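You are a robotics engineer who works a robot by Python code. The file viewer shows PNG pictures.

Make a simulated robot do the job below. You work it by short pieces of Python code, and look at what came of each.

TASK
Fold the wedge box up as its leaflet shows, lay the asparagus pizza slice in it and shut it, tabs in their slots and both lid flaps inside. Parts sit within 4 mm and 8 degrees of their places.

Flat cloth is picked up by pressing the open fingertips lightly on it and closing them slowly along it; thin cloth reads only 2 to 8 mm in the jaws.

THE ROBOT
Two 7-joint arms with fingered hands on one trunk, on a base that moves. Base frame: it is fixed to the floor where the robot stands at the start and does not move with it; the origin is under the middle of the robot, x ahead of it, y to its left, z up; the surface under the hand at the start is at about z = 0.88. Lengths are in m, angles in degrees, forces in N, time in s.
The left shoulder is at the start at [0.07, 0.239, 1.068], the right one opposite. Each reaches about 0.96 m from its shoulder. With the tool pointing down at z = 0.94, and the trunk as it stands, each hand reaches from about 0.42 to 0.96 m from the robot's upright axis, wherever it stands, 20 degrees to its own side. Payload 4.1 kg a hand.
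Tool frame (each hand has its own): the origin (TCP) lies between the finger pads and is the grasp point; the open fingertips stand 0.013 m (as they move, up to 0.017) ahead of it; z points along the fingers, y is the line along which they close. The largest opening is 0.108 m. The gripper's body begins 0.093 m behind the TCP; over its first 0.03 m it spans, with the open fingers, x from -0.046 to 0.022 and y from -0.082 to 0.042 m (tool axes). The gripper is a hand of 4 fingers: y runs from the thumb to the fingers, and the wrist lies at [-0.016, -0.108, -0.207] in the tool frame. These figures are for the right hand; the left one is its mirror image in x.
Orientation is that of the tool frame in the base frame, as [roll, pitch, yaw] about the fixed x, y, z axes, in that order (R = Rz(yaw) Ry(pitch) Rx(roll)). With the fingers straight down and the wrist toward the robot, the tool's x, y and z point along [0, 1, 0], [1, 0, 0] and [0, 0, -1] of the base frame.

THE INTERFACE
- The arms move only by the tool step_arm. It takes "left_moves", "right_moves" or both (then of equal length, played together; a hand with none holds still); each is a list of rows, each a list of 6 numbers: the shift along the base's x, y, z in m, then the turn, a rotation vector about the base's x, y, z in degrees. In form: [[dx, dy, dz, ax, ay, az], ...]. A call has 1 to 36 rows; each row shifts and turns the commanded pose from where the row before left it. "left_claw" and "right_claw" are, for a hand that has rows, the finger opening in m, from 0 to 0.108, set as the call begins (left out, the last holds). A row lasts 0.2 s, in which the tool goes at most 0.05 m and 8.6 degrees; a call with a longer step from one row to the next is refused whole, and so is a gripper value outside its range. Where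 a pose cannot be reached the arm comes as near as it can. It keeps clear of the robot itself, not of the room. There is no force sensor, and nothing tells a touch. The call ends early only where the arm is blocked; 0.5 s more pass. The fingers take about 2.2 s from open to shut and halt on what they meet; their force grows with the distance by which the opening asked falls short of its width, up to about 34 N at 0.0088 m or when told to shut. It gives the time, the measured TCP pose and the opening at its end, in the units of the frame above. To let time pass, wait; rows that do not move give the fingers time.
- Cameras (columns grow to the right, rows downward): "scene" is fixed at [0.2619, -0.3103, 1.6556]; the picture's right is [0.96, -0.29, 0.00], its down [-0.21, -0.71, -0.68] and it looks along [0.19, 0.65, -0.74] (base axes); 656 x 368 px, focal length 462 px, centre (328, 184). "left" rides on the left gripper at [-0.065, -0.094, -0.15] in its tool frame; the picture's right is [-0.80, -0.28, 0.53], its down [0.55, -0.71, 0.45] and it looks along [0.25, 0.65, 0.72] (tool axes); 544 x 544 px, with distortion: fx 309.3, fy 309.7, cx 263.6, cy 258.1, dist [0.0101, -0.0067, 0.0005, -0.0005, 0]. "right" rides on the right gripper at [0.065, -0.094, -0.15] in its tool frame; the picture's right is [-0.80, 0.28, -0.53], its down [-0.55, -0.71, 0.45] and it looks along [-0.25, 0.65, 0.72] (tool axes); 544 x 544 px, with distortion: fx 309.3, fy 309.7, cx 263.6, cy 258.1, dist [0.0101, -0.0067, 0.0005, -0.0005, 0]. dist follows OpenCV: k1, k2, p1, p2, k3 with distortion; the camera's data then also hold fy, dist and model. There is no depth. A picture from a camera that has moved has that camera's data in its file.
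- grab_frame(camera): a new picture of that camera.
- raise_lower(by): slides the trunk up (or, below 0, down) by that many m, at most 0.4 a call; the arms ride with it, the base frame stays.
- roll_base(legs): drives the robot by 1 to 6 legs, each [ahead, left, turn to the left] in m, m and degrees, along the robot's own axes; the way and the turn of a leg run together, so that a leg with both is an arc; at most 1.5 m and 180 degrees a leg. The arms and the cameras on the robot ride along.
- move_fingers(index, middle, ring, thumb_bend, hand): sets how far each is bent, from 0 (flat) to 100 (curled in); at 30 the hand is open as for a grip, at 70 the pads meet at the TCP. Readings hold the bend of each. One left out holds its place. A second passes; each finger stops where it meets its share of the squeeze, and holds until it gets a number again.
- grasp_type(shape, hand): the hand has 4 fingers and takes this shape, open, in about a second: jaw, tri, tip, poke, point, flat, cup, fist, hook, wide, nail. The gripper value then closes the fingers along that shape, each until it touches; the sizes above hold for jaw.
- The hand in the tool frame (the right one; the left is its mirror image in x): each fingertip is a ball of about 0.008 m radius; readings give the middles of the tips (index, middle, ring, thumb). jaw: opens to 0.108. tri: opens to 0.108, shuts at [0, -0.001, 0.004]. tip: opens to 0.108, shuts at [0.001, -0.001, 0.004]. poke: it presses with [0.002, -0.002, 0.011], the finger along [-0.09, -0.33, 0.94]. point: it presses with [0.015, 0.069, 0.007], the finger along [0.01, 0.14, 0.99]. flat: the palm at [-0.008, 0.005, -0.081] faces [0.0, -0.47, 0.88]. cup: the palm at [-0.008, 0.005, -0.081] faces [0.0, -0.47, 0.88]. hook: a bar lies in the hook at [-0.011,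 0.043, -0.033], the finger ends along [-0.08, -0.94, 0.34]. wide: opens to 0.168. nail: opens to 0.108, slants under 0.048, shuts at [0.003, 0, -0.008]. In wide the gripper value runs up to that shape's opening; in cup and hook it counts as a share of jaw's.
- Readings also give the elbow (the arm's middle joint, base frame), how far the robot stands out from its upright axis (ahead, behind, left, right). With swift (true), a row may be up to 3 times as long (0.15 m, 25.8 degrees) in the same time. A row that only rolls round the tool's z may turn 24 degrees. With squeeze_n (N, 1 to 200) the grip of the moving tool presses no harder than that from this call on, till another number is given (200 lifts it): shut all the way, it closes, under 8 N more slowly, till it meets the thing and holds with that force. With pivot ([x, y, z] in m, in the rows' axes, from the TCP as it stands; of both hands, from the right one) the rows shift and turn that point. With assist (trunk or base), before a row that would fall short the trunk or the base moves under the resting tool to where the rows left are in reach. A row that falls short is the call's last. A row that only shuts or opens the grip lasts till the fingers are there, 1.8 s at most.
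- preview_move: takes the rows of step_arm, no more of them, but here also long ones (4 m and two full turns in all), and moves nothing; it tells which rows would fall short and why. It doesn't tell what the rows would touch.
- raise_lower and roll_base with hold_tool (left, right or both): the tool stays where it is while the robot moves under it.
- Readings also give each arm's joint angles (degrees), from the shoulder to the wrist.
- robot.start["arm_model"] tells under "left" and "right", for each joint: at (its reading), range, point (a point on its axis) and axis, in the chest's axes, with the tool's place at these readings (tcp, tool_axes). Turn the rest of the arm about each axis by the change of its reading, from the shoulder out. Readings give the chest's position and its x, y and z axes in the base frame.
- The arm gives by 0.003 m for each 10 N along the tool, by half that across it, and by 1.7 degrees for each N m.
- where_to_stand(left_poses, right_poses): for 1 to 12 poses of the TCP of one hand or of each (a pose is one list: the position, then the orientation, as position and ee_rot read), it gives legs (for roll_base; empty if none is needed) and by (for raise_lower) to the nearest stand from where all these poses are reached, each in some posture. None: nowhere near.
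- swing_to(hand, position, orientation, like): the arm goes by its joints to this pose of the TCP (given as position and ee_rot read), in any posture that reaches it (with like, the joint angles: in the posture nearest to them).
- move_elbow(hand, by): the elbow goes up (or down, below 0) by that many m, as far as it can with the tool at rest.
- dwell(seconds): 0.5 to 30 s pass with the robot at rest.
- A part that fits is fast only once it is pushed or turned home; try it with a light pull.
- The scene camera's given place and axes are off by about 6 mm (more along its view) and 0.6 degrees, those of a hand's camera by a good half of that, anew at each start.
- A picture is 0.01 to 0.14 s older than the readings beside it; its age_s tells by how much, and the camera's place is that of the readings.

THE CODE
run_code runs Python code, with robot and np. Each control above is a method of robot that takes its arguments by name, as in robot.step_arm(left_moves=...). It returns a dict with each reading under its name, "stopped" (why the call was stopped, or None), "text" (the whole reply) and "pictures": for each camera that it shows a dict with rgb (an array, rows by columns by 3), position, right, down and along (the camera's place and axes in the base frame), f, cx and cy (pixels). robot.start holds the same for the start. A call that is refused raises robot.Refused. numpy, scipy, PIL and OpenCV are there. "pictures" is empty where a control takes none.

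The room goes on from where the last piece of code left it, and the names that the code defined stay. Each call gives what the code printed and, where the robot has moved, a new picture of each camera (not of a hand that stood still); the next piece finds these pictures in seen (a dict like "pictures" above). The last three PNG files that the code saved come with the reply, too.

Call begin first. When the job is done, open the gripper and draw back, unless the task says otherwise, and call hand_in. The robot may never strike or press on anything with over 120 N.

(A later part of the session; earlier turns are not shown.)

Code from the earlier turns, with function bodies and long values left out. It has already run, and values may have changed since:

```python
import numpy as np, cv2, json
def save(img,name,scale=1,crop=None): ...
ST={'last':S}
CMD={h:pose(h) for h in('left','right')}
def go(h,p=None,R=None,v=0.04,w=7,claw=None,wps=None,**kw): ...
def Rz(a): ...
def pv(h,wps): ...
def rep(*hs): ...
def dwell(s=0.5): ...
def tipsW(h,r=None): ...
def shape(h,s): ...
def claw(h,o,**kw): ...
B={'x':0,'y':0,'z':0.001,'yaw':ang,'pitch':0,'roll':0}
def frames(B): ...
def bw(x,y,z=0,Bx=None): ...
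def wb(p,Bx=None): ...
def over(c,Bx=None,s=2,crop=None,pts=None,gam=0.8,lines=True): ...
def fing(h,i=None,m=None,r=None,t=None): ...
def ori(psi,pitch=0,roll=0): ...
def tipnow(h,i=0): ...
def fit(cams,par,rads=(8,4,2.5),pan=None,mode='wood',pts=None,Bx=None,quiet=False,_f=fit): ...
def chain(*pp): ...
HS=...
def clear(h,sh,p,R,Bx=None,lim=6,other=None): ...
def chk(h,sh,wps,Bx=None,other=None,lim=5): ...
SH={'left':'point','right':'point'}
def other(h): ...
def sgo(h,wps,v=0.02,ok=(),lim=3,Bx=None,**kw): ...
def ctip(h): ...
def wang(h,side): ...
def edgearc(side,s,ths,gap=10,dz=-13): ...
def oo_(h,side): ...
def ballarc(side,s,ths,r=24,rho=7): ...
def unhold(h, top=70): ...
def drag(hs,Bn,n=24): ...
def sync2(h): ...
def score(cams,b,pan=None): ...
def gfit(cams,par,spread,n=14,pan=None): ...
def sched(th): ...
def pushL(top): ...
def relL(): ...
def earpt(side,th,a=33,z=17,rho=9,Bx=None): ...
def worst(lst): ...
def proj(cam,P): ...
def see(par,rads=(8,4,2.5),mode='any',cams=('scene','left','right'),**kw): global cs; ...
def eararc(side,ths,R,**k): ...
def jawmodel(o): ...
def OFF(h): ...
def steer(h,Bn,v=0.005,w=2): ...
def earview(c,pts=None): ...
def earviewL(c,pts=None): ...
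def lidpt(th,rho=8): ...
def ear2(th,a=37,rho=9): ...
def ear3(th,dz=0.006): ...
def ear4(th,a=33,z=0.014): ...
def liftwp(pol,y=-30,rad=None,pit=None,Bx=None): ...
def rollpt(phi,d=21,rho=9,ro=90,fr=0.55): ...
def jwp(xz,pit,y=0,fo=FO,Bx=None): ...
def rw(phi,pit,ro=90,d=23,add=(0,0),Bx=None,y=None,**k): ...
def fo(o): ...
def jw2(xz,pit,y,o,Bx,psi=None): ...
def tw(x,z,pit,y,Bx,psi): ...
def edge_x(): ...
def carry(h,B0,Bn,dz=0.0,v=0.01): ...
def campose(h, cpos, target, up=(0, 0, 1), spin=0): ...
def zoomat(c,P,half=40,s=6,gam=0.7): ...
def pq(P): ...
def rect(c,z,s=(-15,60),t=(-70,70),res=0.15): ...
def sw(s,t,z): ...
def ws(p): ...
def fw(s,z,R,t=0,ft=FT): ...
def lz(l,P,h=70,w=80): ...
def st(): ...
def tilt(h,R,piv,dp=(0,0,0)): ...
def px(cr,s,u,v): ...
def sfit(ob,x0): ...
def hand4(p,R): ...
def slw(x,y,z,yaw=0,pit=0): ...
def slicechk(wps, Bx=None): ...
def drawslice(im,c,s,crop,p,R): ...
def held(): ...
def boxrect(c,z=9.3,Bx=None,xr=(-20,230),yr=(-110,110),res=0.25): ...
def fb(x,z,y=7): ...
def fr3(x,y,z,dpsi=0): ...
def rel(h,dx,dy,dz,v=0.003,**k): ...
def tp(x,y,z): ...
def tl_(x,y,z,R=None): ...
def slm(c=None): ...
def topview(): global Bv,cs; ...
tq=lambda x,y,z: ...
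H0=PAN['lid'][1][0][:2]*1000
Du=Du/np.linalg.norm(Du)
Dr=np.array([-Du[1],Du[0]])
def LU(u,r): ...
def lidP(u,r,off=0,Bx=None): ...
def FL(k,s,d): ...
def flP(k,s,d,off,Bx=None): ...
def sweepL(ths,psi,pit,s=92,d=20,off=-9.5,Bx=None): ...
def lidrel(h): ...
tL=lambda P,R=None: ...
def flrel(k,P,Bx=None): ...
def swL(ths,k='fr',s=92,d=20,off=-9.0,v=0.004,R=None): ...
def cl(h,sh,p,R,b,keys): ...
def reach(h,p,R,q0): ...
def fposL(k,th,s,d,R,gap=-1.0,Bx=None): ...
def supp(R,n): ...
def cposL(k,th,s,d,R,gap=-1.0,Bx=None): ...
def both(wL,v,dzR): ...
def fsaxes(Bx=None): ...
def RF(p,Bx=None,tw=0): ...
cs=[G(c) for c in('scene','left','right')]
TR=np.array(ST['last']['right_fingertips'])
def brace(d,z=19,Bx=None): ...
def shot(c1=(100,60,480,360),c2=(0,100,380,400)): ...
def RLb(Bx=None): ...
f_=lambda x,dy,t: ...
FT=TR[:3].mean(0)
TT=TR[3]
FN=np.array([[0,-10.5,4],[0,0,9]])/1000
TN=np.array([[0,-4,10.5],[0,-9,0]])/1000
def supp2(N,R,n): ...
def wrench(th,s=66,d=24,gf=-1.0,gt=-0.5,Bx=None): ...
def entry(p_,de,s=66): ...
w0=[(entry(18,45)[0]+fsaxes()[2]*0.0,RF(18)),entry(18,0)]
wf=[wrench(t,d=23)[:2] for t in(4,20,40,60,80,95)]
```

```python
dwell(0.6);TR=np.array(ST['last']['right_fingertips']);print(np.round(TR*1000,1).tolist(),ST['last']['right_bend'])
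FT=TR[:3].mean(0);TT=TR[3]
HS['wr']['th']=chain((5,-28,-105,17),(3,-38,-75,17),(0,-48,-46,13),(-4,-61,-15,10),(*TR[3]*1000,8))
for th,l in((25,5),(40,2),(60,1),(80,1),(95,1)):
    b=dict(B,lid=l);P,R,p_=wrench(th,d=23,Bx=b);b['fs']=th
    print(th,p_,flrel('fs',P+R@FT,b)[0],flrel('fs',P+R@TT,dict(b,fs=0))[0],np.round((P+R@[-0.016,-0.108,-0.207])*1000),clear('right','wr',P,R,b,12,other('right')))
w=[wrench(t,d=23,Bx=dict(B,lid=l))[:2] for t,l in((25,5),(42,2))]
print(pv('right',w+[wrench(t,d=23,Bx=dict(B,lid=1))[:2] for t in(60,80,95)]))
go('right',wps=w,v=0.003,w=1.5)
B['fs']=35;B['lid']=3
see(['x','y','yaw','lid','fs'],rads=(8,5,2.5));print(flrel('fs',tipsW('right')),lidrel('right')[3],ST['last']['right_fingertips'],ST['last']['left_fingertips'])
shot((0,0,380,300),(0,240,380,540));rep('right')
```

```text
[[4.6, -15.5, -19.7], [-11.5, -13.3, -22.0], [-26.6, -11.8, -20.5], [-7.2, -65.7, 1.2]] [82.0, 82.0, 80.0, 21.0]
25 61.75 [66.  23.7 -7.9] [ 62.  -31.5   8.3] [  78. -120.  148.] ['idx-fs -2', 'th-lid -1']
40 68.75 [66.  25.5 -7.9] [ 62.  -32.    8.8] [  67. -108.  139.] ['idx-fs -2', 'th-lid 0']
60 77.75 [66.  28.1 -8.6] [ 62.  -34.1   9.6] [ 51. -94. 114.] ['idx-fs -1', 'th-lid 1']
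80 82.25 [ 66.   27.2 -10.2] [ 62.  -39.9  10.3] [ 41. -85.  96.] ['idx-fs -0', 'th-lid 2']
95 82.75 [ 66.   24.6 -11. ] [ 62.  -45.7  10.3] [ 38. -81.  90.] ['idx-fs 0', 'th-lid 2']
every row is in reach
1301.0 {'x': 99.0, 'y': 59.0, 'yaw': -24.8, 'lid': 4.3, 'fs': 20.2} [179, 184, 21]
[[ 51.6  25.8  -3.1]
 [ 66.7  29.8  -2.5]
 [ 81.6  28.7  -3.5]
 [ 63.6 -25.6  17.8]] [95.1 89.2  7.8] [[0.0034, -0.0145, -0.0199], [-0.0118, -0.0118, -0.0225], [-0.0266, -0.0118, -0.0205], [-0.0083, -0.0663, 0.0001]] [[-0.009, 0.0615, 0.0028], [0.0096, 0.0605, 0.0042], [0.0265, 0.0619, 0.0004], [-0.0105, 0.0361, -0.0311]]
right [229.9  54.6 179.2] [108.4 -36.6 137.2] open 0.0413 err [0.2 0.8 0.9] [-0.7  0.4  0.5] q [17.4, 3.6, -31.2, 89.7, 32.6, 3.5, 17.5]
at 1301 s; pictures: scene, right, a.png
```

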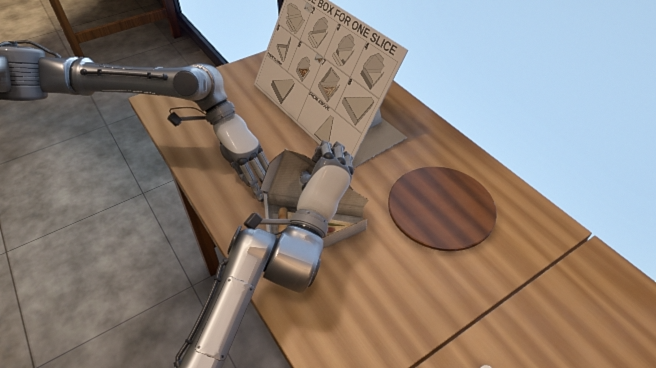

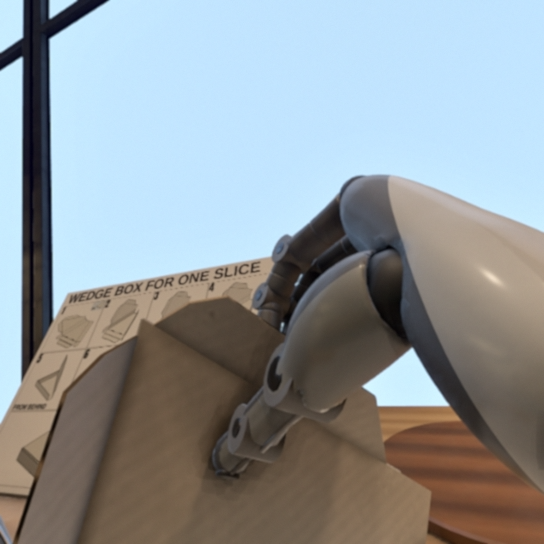

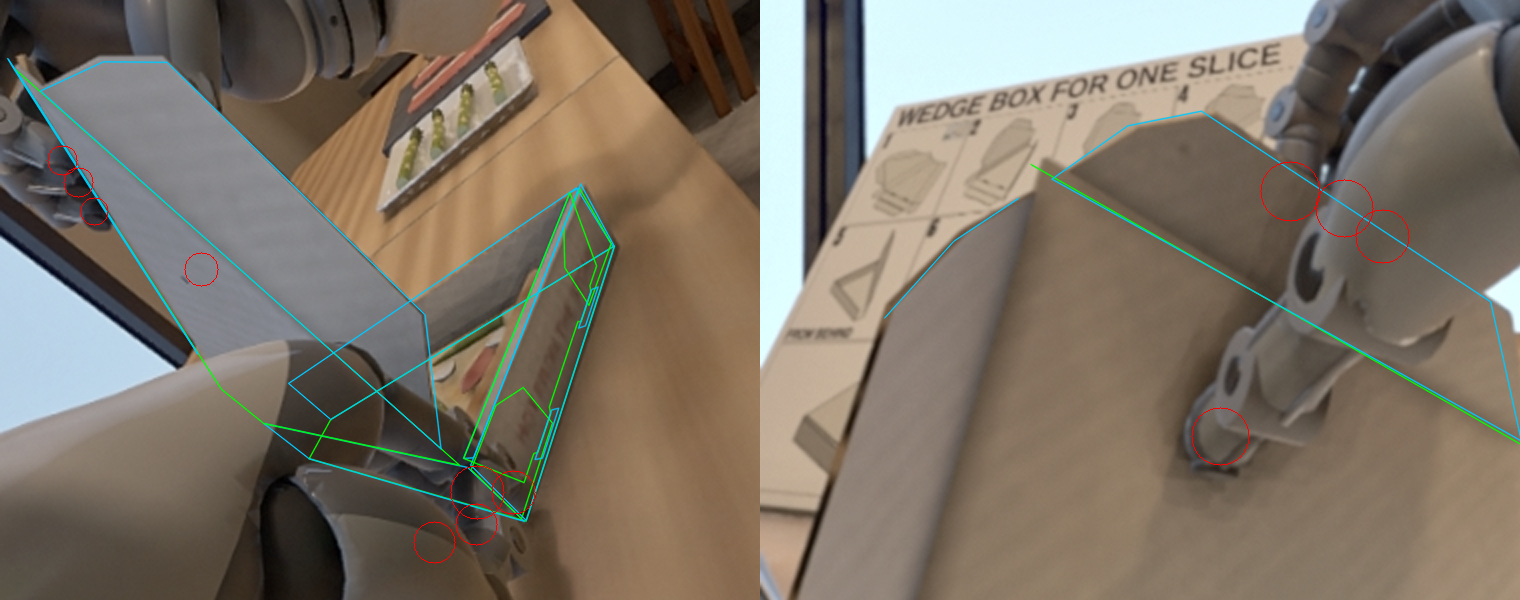

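```python
B['fs']=27
w=[wrench(t,d=d,gt=-2.5,gf=-1.5,Bx=dict(B,lid=l)) for t,l,d in((42,2,21.5),(55,1,20.5),(68,0,20.5))]
print([(x[2],np.round((x[0]+x[1]@[-0.016,-0.108,-0.207])*1000)) for x in w])
go('right',wps=[x[:2] for x in w],v=0.003,w=1.5)
B['fs']=58;B['lid']=2
see(['x','y','yaw','lid','fs'],rads=(8,5,2.5));print(flrel('fs',tipsW('right')),lidrel('right')[3],ST['last']['right_fingertips'],ST['last']['left_fingertips'])
shot((0,0,380,300),(0,240,380,540));rep('right')
```

```text
[(np.float64(70.75), array([  66., -104.,  132.])), (np.float64(76.0), array([ 56., -95., 119.])), (np.float64(80.0), array([ 50., -87., 109.]))]
1303.3 {'x': 100.9, 'y': 58.9, 'yaw': -22.7, 'lid': 1.2, 'fs': 59.5} [238, 160, 21]
[[50.4 27.  -5.9]
 [65.2 31.5 -7.8]
 [81.1 29.4 -6.4]
 [62.9 -8.4 31.7]] [93.7 88.5  8.8] [[0.0034, -0.0145, -0.0199], [-0.0116, -0.0111, -0.0227], [-0.0274, -0.0131, -0.0204], [-0.0082, -0.0619, 0.0011]] [[-0.009, 0.0615, 0.0028], [0.01, 0.0598, 0.0049], [0.0265, 0.0619, 0.0004], [-0.0122, 0.0359, -0.0314]]
right [224.9  54.3 177.6] [100.7 -36.5 136.1] open 0.0393 err [0.5 1.3 1.6] [-0.9  0.3  0.2] q [15.1, -0.6, -30.6, 86.5, 31.6, 13.5, 13.7]
at 1303 s; pictures: scene, right, a.png
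```

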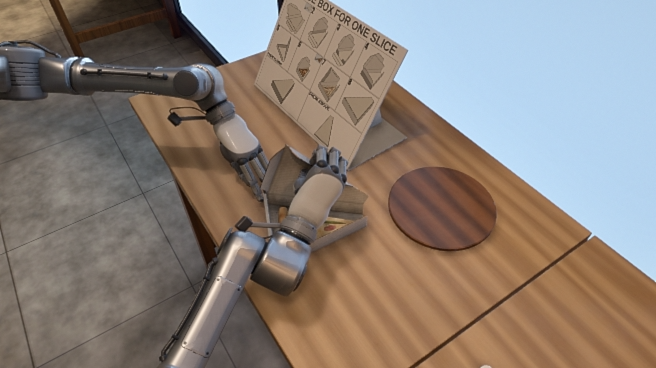

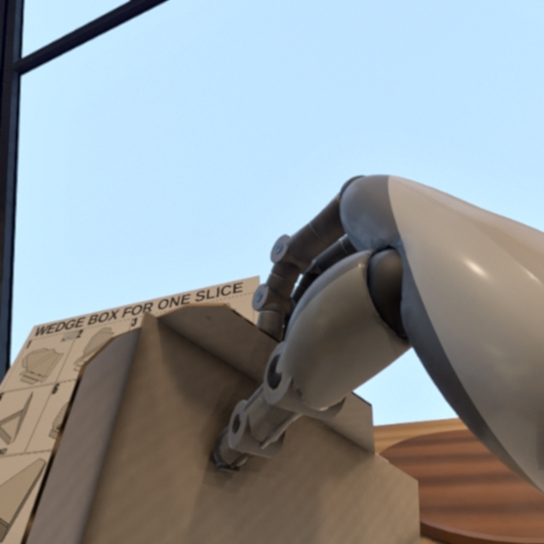

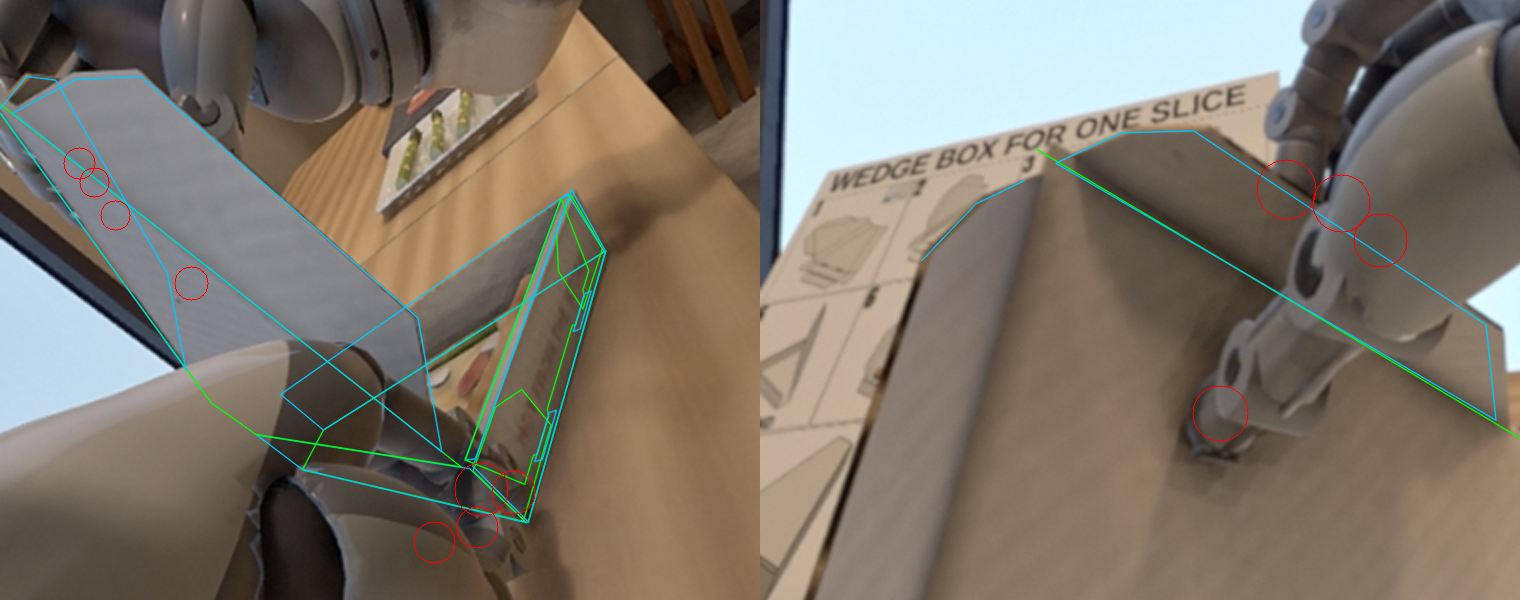

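```python
w=[wrench(t,d=d,gt=-1.5,gf=-1.5,Bx=dict(B,lid=l)) for t,l,d in((72,0,18.5),(85,0,19),(95,0,20))]
print([(x[2],np.round((x[0]+x[1]@[-0.016,-0.108,-0.207])*1000)) for x in w])
go('right',wps=[x[:2] for x in w],v=0.0025,w=1.5)
B['fs']=85;B['lid']=1
see(['x','y','yaw','lid','fs'],rads=(8,5,2.5));print(flrel('fs',tipsW('right')),lidrel('right')[3],ST['last']['right_fingertips'],ST['last']['left_fingertips'])
shot((0,0,380,300),(0,240,380,540));rep('right')
```

```text
[(np.float64(77.75), array([ 59., -92., 114.])), (np.float64(79.5), array([ 54., -88., 106.])), (np.float64(80.5), array([ 51., -86., 100.]))]
1305.4 {'x': 101.8, 'y': 60.5, 'yaw': -22.1, 'lid': 0.4, 'fs': 84.8} [253, 140, 37]
[[ 51.5  20.2  -8.6]
 [ 66.3  25.4  -8.9]
 [ 81.9  24.8 -10.1]
 [ 63.6   5.1  42.1]] [88.2 80.2  8.9] [[0.0034, -0.0125, -0.0181], [-0.0115, -0.0127, -0.0231], [-0.0271, -0.0115, -0.0224], [-0.0082, -0.0619, 0.0011]] [[-0.0096, 0.0621, 0.0038], [0.0102, 0.059, 0.0042], [0.0265, 0.0619, 0.0004], [-0.0111, 0.0354, -0.0299]]
right [222.3  61.6 169.6] [ 99.4 -36.5 138.6] open 0.0394 err [1.  1.6 0.8] [-0.4 -0.2  0.1] q [16.3, 1.1, -33.4, 84.2, 32.7, 17.2, 15.5]
at 1305 s; pictures: scene, right, a.png
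```

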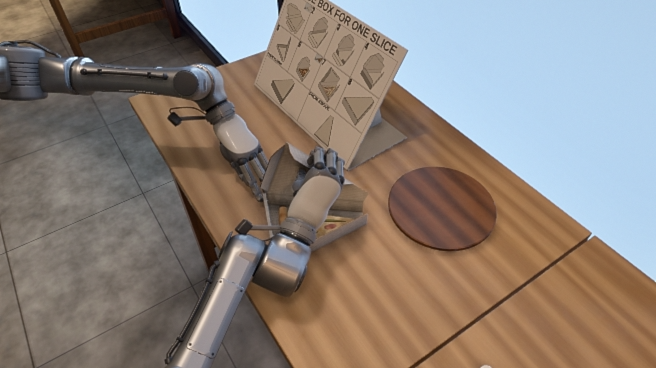

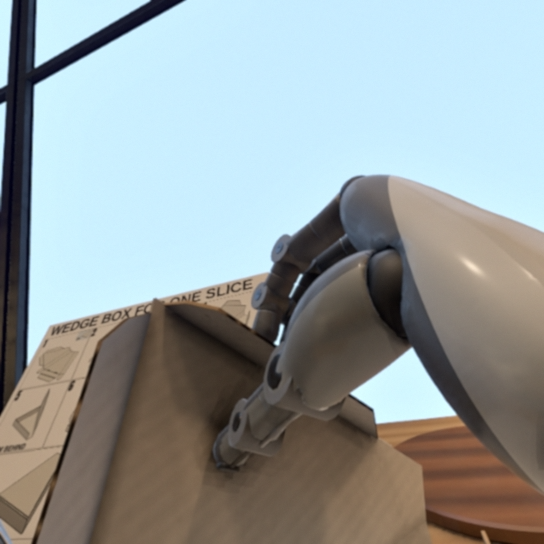

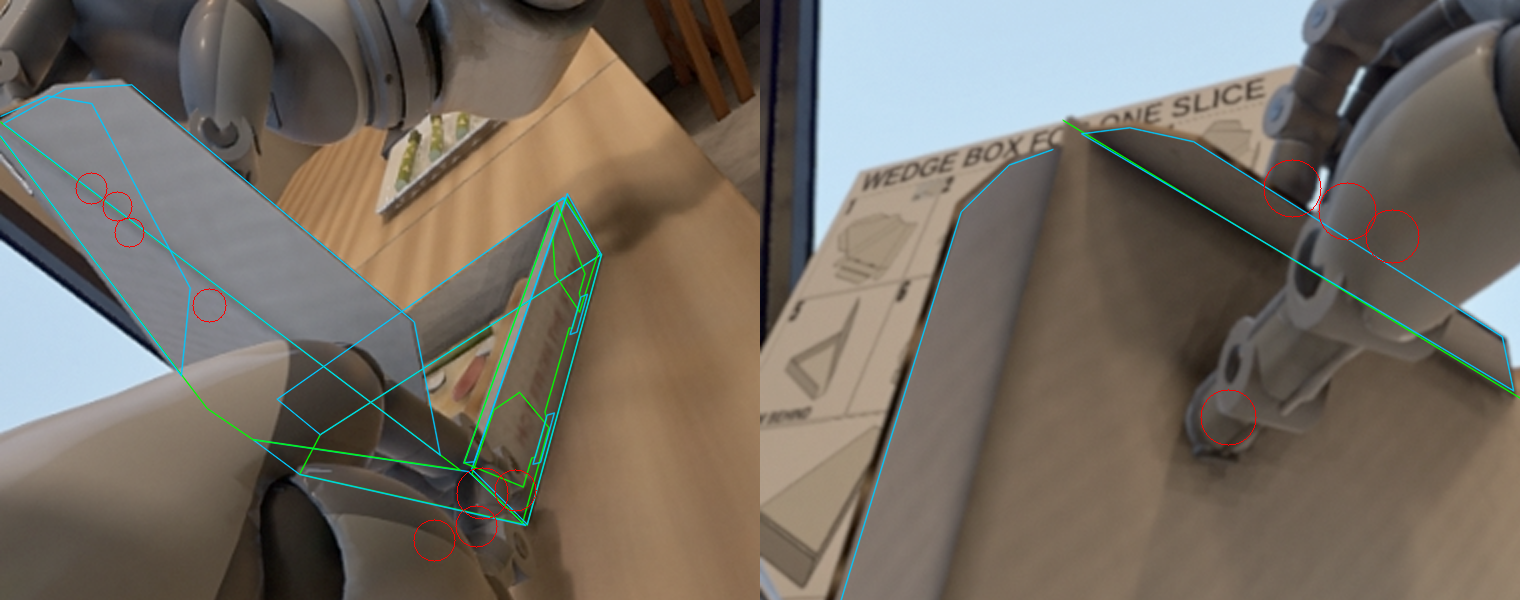

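```python
c_,e_,m_=fsaxes()
go('right',CMD['right'][0]-e_*0.0042,v=0.0015);B['fs']=93
see(['lid','fs'],rads=(5,2.5));print(flrel('fs',tipsW('right')))
a=over(cs[2],s=2,crop=(0,240,380,540))
go('right',wps=[(CMD['right'][0]+e_*0.008+m_*0.002,None),(CMD['right'][0]+e_*0.022+m_*0.004,None)],v=0.004)
go('right',CMD['right'][0]+m_*0.05+[0,0,0.012],v=0.01)
B['fs']=64
see(['x','y','yaw','lid','fs','fr'],rads=(8,5,2.5))
save(np.hstack([a,over(cs[2],s=2,crop=(0,240,380,540))]),'b.png')
shot((0,0,380,300),(0,240,380,540))
```

```text
1306.5 {'lid': -0.8, 'fs': 99.0} [259, 144, 36]
[[ 50.1  20.7  -9.8]
 [ 66.   26.5 -12.4]
 [ 81.6  25.4 -13.4]
 [ 63.   18.4  41.9]]
1310.8 {'x': 103.6, 'y': 57.4, 'yaw': -21.8, 'lid': 0.8, 'fs': 66.9, 'fr': 57.2} [283, 161, 37]
at 1311 s; pictures: scene, right, b.png, a.png
```

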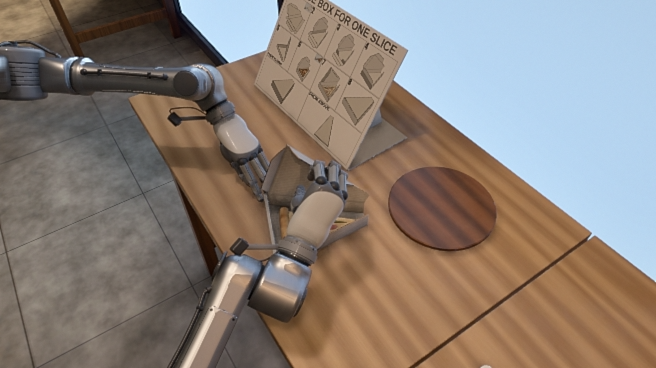

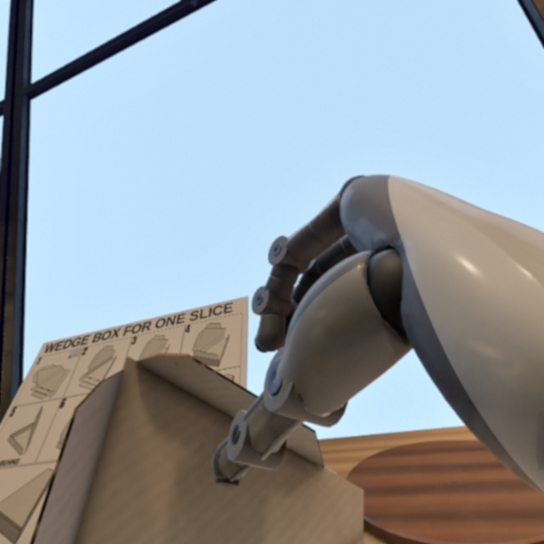

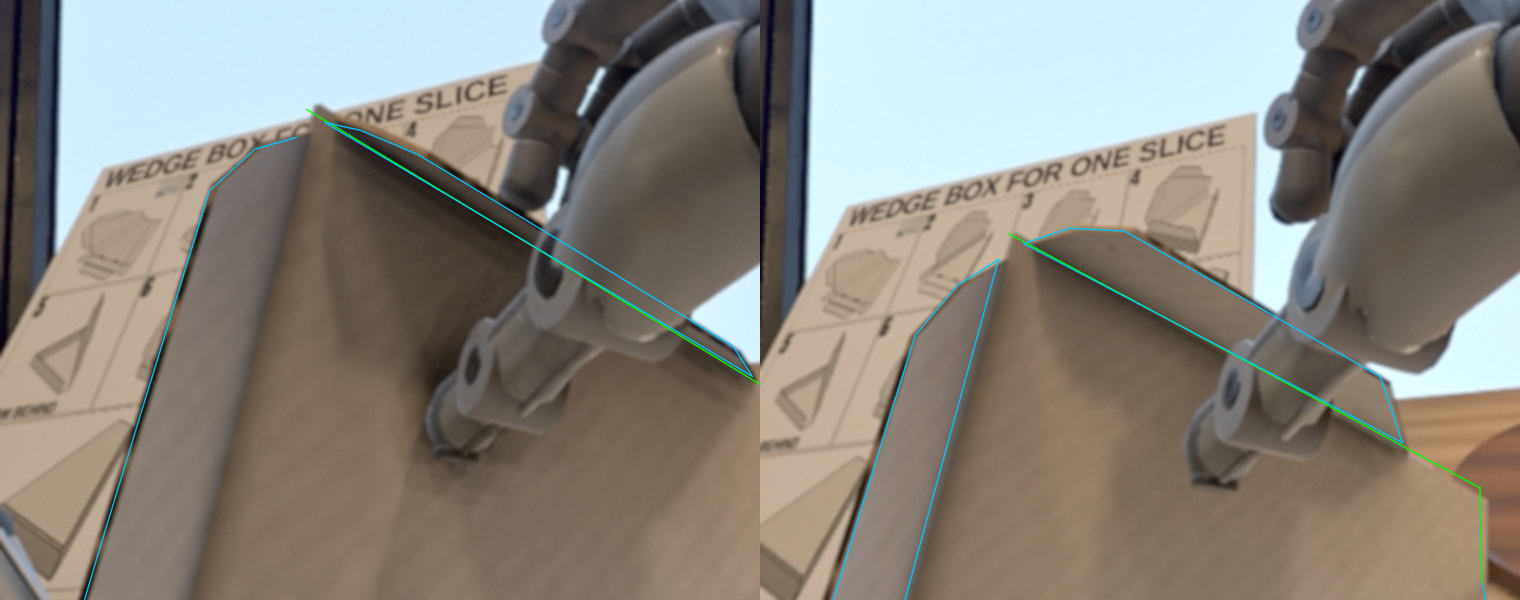

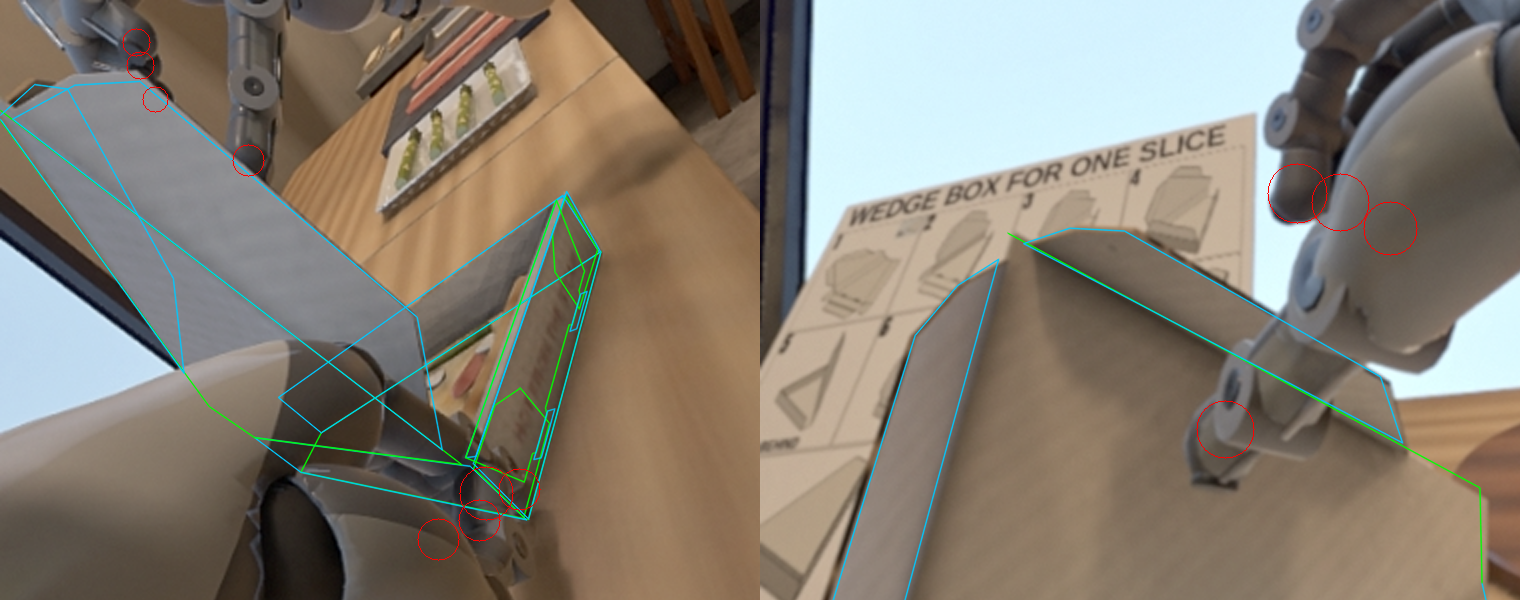

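```python
B['fs']=65
w=[(CMD['right'][0]+m_*0.04+[0,0,0.03],None),(bw(150,-130,170),Rz(B['yaw'])@ori(80,-15,10))]
print(pv('right',w));sgo('right',w,v=0.025)
shape('right','jaw');claw('right',0.07,squeeze_n=10);SH['right']='jaw80'
b0=dict(B,x=0,y=0,z=0,yaw=0,pitch=0,roll=0,wl=90,wr=90)
nr=np.array([-0.3235,0.9462,0])
print('closed crease',flP('fr',0,0,0,dict(b0,lid=90))*1000,flP('fr',148,0,0,dict(b0,lid=90))*1000,[(flP('fs',s,0,0,dict(b0,lid=90))-[0.0009,-0.0852,0])@nr*1000 for s in(0,158)])
for l in(45,48,51,54,57,60,65):
    print('lid',l,[(th,np.round(flP('fr',34.5,30.3,0,dict(b0,lid=l,fr=th))[[0,2]]*1000,1).tolist()) for th in(57,75,90,96,102)])
for l in(62,65,68,71,74,77,80):
    print('lid',l,[(th,[round((P-[0.0009,-0.0852,0])@nr*1000,1),round(P[2]*1000,1)]) for th in(65,80,90,96,102) for P in [flP('fs',119.6,30.3,0,dict(b0,lid=l,fs=th))]])
see(['x','y','yaw','lid','fs','fr'],rads=(5,3,2))
b=dict(B);fit(cs,['x','y','yaw','lid','fr','wl','wr','fs'],rads=(3,2),mode='any',Bx=b)
save(over(cs[0],s=5,crop=(230,120,390,280)),'b.png');shot((0,0,380,300),(0,140,380,440))
```

```text
every row is in reach
closed crease [ 6.2992 74.168  35.4881] [  6.8005 -73.8311  35.4865] [np.float64(1.6779244857367412), np.float64(1.9912960791930996)]
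lid 45 [(57, [-11.5, 50.5]), (75, [-4.0, 45.8]), (90, [3.4, 43.3]), (96, [6.5, 42.7]), (102, [9.7, 42.3])]
lid 48 [(57, [-11.7, 47.8]), (75, [-4.1, 43.1]), (90, [3.3, 40.6]), (96, [6.4, 40.0]), (102, [9.6, 39.7])]
lid 51 [(57, [-11.9, 45.1]), (75, [-4.2, 40.3]), (90, [3.2, 37.9]), (96, [6.4, 37.4]), (102, [9.5, 37.2])]
lid 54 [(57, [-12.0, 42.4]), (75, [-4.3, 37.6]), (90, [3.2, 35.3]), (96, [6.3, 34.8]), (102, [9.5, 34.6])]
lid 57 [(57, [-12.1, 39.6]), (75, [-4.3, 34.8]), (90, [3.2, 32.6]), (96, [6.4, 32.1]), (102, [9.5, 32.0])]
lid 60 [(57, [-12.2, 36.8]), (75, [-4.3, 32.1]), (90, [3.3, 29.9]), (96, [6.5, 29.5]), (102, [9.6, 29.4])]
lid 65 [(57, [-12.1, 32.2]), (75, [-4.1, 27.5]), (90, [3.5, 25.5]), (96, [6.7, 25.2]), (102, [9.9, 25.2])]
lid 62 [(65, [np.float64(-12.9), np.float64(52.9)]), (80, [np.float64(-6.8), np.float64(48.0)]), (90, [np.float64(-2.1), np.float64(45.6)]), (96, [np.float64(0.9), np.float64(44.6)]), (102, [np.float64(4.0), np.float64(43.9)])]
lid 65 [(65, [np.float64(-13.5), np.float64(48.1)]), (80, [np.float64(-7.2), np.float64(43.4)]), (90, [np.float64(-2.4), np.float64(41.2)]), (96, [np.float64(0.6), np.float64(40.3)]), (102, [np.float64(3.8), np.float64(39.7)])]
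lid 68 [(65, [np.float64(-13.9), np.float64(43.2)]), (80, [np.float64(-7.4), np.float64(38.8)]), (90, [np.float64(-2.5), np.float64(36.8)]), (96, [np.float64(0.5), np.float64(36.0)]), (102, [np.float64(3.7), np.float64(35.6)])]
lid 71 [(65, [np.float64(-14.1), np.float64(38.4)]), (80, [np.float64(-7.5), np.float64(34.2)]), (90, [np.float64(-2.5), np.float64(32.4)]), (96, [np.float64(0.6), np.float64(31.8)]), (102, [np.float64(3.8), np.float64(31.4)])]
lid 74 [(65, [np.float64(-14.2), np.float64(33.5)]), (80, [np.float64(-7.3), np.float64(29.6)]), (90, [np.float64(-2.3), np.float64(28.0)]), (96, [np.float64(0.8), np.float64(27.5)]), (102, [np.float64(4.0), np.float64(27.3)])]
lid 77 [(65, [np.float64(-14.0), np.float64(28.7)]), (80, [np.float64(-7.0), np.float64(25.0)]), (90, [np.float64(-1.9), np.float64(23.6)]), (96, [np.float64(1.3), np.float64(23.2)]), (102, [np.float64(4.4), np.float64(23.2)])]
lid 80 [(65, [np.float64(-13.6), np.float64(23.8)]), (80, [np.float64(-6.4), np.float64(20.5)]), (90, [np.float64(-1.3), np.float64(19.3)]), (96, [np.float64(1.9), np.float64(19.0)]), (102, [np.float64(5.0), np.float64(19.1)])]
1317.0 {'x': 101.9, 'y': 57.3, 'yaw': -22.1, 'lid': 0.4, 'fs': 68.9, 'fr': 52.8} [296, 145, 300]
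{'x': 102.0, 'y': 57.4, 'yaw': -22.1, 'lid': -1.7, 'fr': 53.3, 'wl': 92.0, 'wr': 88.1, 'fs': 69.4} [294, 141, 298]
at 1317 s; pictures: scene, right, b.png, a.png
```

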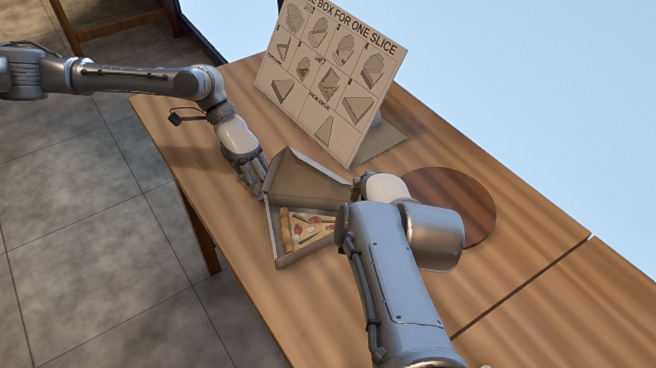

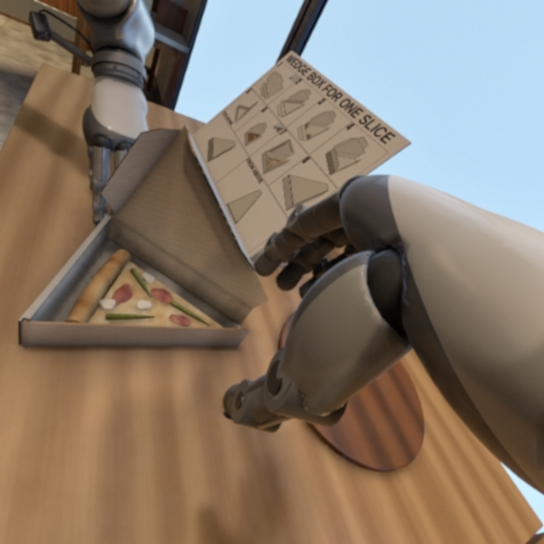

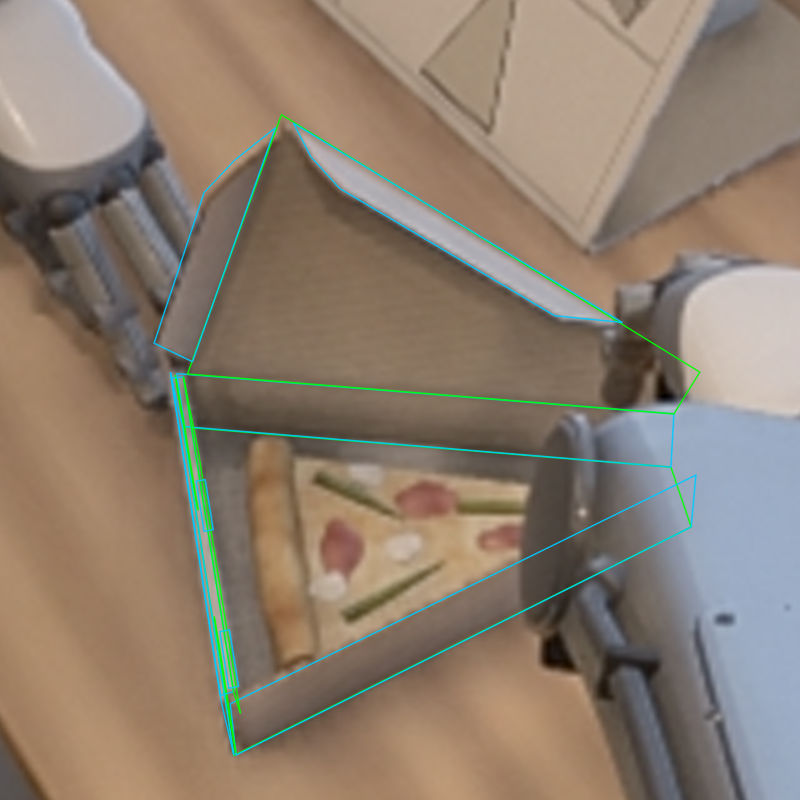

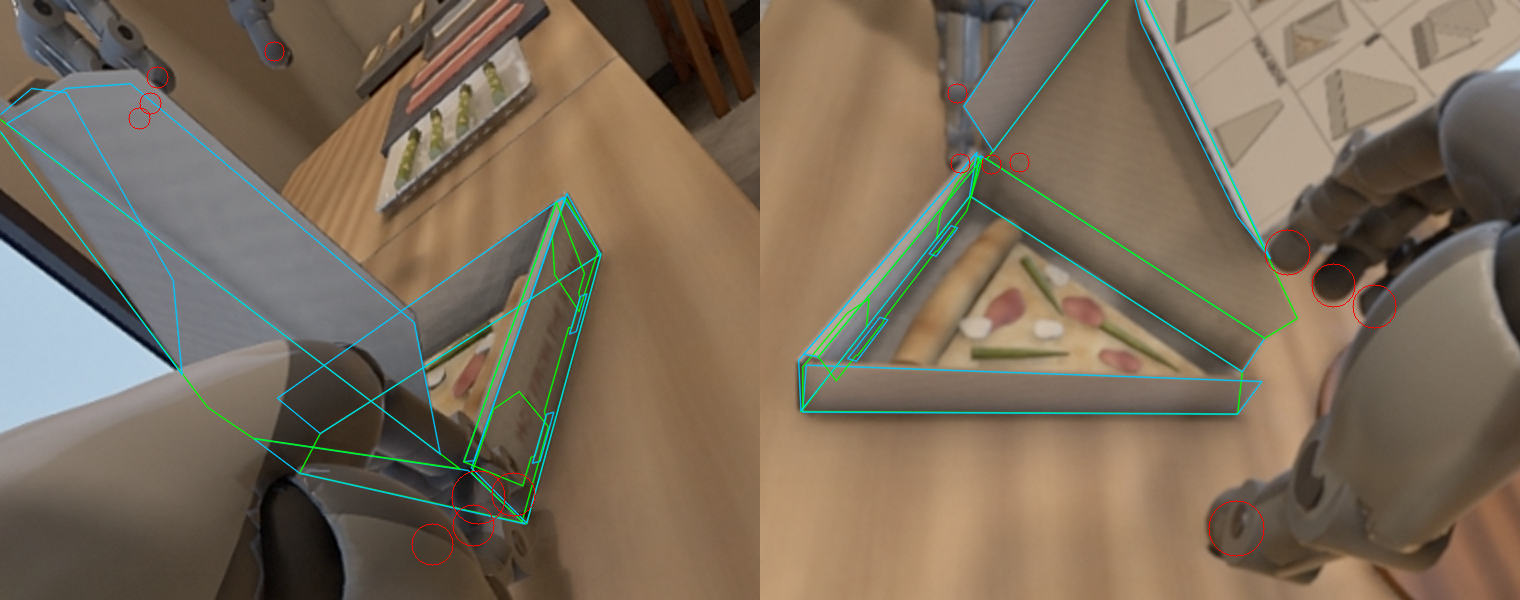

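```python
B.update(wl=91,wr=88.5,fr=54,fs=68);fit(cs,['x','y','yaw','lid'],rads=(3,2),mode='any')
JN=np.array([[0,9,0],[4.5,3,10.5],[-4.5,3,10.5]])/1000
JT=JN*[1,-1,1]
TIP={'left':(np.array([-0.009,0.037,0.004]),np.array([0.003,-0.037,0.003])),'right':(np.array([0.009,0.037,0.004]),np.array([-0.003,-0.037,0.003]))}
def tuck(h,k,th,lid,s,d,psi,roll,gf=-1.0,gl=-0.3,Bx=None):
    b=dict(Bx or B);b[k]=th;b['lid']=lid;F=frames(b);n=F[k][0][:,2];m=F['lid'][0][:,2];I,T=TIP[h];best=None
    for pit in np.arange(-50,35,0.25):
        R=Rz(b['yaw'])@ori(psi,pit,roll);P=flP(k,s,d,-0.85-gf,b)-supp2(JT,R,n)-R@T
        e=-(P+R@I+supp2(JN,R,m)-F['lid'][1])@m*1000-0.85-gl
        if best is None or abs(e)<best[0]: best=(abs(e),P,R,pit)
    return best[1],best[2],best[3],b
def onlid(P,b):
    F=frames(b)['lid'];q=(P-F[1])@F[0]*1000;return np.round([(q[:2]-H0)@Du,(q[:2]-H0)@Dr,q[2]],1)
RN=Rz(B['yaw'])@ori(90,0,12);pN=bw(173,2,22)
print(pv('right',[(bw(230,0,120),RN),(bw(215,2,22),RN),(pN,RN)]))
for l in(44,62): print('R',l,clear('right','jaw60',pN,RN,dict(B,lid=l),12))
for psi,roll in((0,-15),(5,-20),(-5,-25)):
    print(psi,roll)
    for th,l,d in((54,44,25),(78,44,24),(101,44,23),(101,62,23)):
        P,R,pit,b=tuck('left','fr',th,l,95,d,psi,roll)
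        print('  ',th,l,pit,np.round(wb(P+R@TIP['left'][1])),onlid(P+R@TIP['left'][0],b),clear('left','jaw60',P,R,b,10,('right','jaw60',pN,RN)),np.round((P+R@[0.016,-0.108,-0.207])*1000))
    print(pv('left',[(CMD['left'][0]+[0,0.03,0.12],None),(P,R)])[:150])
```

```text
{'x': 101.9, 'y': 57.3, 'yaw': -22.1, 'lid': -0.1} [294, 149, 298]
right hand would fall short: row 3 (row 3: the arm is stretched; short by 0.07 m and 0.0 degrees; another posture of the arm reaches the last pose; with assist the robot looks for a place from which the rows are in reach)
R 44 ['idx-base 11', 'idx-wl 0', 'idx-lid 10', 'idx-table 8', 'th-base 10', 'th-wr 1', 'th-lid 9', 'th-fs 10', 'th-table 10']
R 62 ['idx-base 11', 'idx-wl 0', 'idx-lid 10', 'idx-table 8', 'th-base 10', 'th-wr 1', 'th-lid 5', 'th-fs 9', 'th-table 10']
0 -15
   54 44 -13.5 [ -6.   0. 101.] [ 93.6 109.9  -9.8] ['idx-lid 1', 'idx-fs 9', 'th-fr -0'] [ 14. 165. 278.]
   78 44 -24.75 [-2. -6. 93.] [ 94.3 118.3  -8.7] ['idx-lid -0', 'idx-fs 3', 'th-fr -1'] [-15. 170. 244.]
   101 44 -29.25 [ 6. -9. 88.] [100.3 119.3  -8.6] ['idx-lid -0', 'idx-fs 0', 'th-fr -0'] [-19. 169. 228.]
   101 62 -24.75 [  2. -21.  59.] [102.8 105.   -8.9] ['idx-lid -0', 'idx-fs 7', 'th-fr -0'] [-16. 155. 210.]
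every row is in reach
5 -20
   54 44 -8.0 [ -6.   0. 100.] [ 93.  100.2 -10.1] ['idx-lid 1', 'th-fr -0'] [ 28. 169. 281.]
   78 44 -18.75 [-3. -6. 92.] [ 95.3 108.7  -9. ] ['idx-lid 0', 'idx-fs 9', 'th-fr -0'] [ -2. 171. 252.]
   101 44 -22.25 [ 6. -9. 88.] [102.5 109.   -8.7] ['idx-lid -0', 'idx-fs 5', 'th-fr -0'] [ -4. 168. 240.]
   101 62 -21.0 [  2. -21.  59.] [103.   97.5  -8.8] ['idx-lid -0', 'th-lid 9', 'th-fr -0'] [ -9. 157. 213.]
every row is in reach
-5 -25
   54 44 -18.0 [ -6.  -1. 101.] [ 92.1 120.2 -10. ] ['idx-lid 1', 'idx-fs 4', 'th-fr -1'] [ 31. 205. 255.]
   78 44 -28.5 [-2. -7. 93.] [ 92.1 127.6  -9.1] ['idx-lid 0', 'idx-fs 0', 'th-fr -1'] [  9. 210. 222.]
   101 44 -33.25 [ 6. -9. 88.] [ 97.  127.8  -8.7] ['idx-lid -0', 'idx-fs -0', 'th-fr -1'] [  7. 209. 204.]
   101 62 -25.5 [  2. -21.  59.] [102.1 111.2  -8.7] ['idx-lid -1', 'idx-fs 3', 'th-lid 9', 'th-fr -0'] [ 14. 192. 195.]
every row is in reach
at 1317 s; pictures: scene
```

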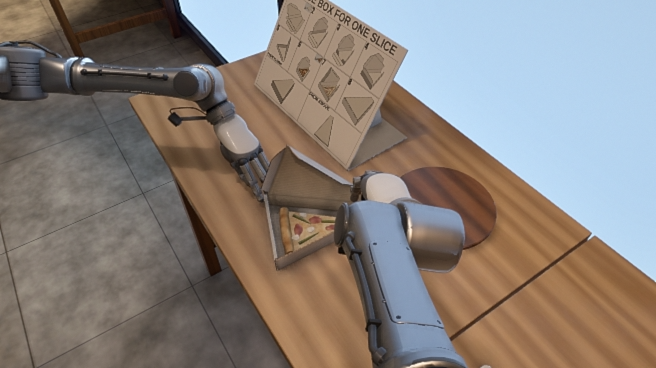

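```python
RN=Rz(B['yaw'])@ori(88,0,0);pN=bw(173,2,22)
print(pv('right',[(bw(190,0,120),RN),(bw(183,2,22),RN),(pN,RN)]))
for l in(44,62): print('R',l,clear('right','jaw60',pN,RN,dict(B,lid=l),12))
PS,RO,S1=10,-15,82
for th,l,d in((54,44,25),(78,44,24),(101,44,23),(101,60,23)):
    P,R,pit,b=tuck('left','fr',th,l,S1,d,PS,RO)
    print('  ',th,l,pit,np.round(wb(P+R@TIP['left'][1])),onlid(P+R@TIP['left'][0],b),clear('left','jaw60',P,R,b,10,('right','jaw60',pN,RN)),np.round((P+R@[0.016,-0.108,-0.207])*1000))
def lidpush(h,l,u,r,R,gl=-0.3,Bx=None):
    b=dict(Bx or B,lid=l);m=frames(b)['lid'][0][:,2]
    return (lidP(u,r,-0.85-gl,b)-supp2(JN,R,m)-R@TIP[h][0],R)
def Rlow(l): return Rz(B['yaw'])@ori(np.interp(l,[0,44],[-12,10]),-3,np.interp(l,[0,44],[-25,-15]))
for l in(0,15,30,44):
    P,R=lidpush('left',l,82,88,Rlow(l));print(l,clear('left','jaw60',P,R,dict(B,lid=l),12),np.round(P*1000))
print(pv('left',[lidpush('left',0,82,88,Rlow(0),25)]+[lidpush('left',l,82,88,Rlow(l)) for l in(0,15,30,44)]+[tuck('left','fr',th,l,S1,d,PS,RO)[:2] for th,l,d in((54,44,25),(101,44,23),(101,60,23))]))
```

```text
every row is in reach
R 44 ['idx-base 10', 'idx-wl 1', 'idx-lid 12', 'idx-table 10', 'th-base 11', 'th-wr 0', 'th-lid 5', 'th-fs 2', 'th-table 11']
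R 62 ['idx-base 10', 'idx-wl 1', 'idx-lid 12', 'idx-table 10', 'th-base 11', 'th-wr 0', 'th-lid 2', 'th-fs 1', 'th-table 11']
   54 44 -3.75 [-7. 10. 92.] [ 87.7  79.1 -10.1] ['idx-lid 1', 'th-fr -0'] [ 31. 152. 286.]
   78 44 -14.0 [-4.  3. 83.] [91.2 86.8 -8.9] ['idx-lid -0', 'th-fr -0'] [ -1. 151. 260.]
   101 44 -17.25 [ 5.  0. 79.] [98.9 87.  -8.6] ['idx-lid -0', 'th-fr -0'] [ -4. 148. 249.]
   101 60 -19.0 [ 2. -9. 56.] [98.3 79.3 -9. ] ['idx-lid -0', 'th-lid 9', 'th-fr -0'] [-15. 142. 221.]
0 ['idx-lid 0'] [173. 119. 125.]
15 ['idx-lid 1'] [153.  98. 125.]
30 ['idx-lid 1'] [135.  78. 118.]
44 ['idx-lid 1', 'th-fr 12'] [120.  60. 106.]
every row is in reach
at 1317 s; pictures: scene
```

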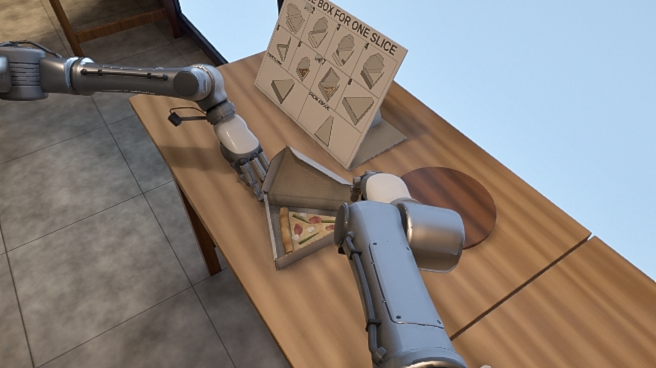

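```python
go('left',wps=[brace(25,21)],v=0.006);sgo('left',[brace(55,60)],v=0.02)
P0=lidpush('left',0,70,120,Rlow(0),45)
w=[(P0[0]+Rz(B['yaw'])@[-0.02,0.02,0],P0[1])]
sgo('left',w,v=0.03)
shape('left','jaw');claw('left',0.058,squeeze_n=10);SH['left']='jaw60';dwell(1.0)
print(ST['last']['left_fingertips'])
T_=np.array(ST['last']['left_fingertips']);TIP['left']=(T_[0],T_[3])
sgo('left',[lidpush('left',0,70,120,Rlow(0),8)],v=0.012)
go('left',wps=[lidpush('left',l,70,r,Rlow(l)) for l,r in((0,120),(12,119),(25,117))],v=0.007,w=3)
B['lid']=24
see(['x','y','yaw','lid'],rads=(10,6,3));print(onlid(tipnow('left'),B))
save(over(cs[0],s=5,crop=(230,120,390,280)),'b.png');shot((160,100,540,400),(0,140,380,440))
```

```text
[[-0.0092, 0.0361, 0.004], [0.0101, 0.0362, 0.0044], [0.0274, 0.0369, 0.0012], [0.0041, -0.0371, 0.003]]
1329.6 {'x': 94.1, 'y': 35.9, 'yaw': -16.5, 'lid': 11.6} [239, 127, 144]
[ 61.7 112.9  -1. ]
at 1330 s; pictures: scene, left, b.png, a.png
```

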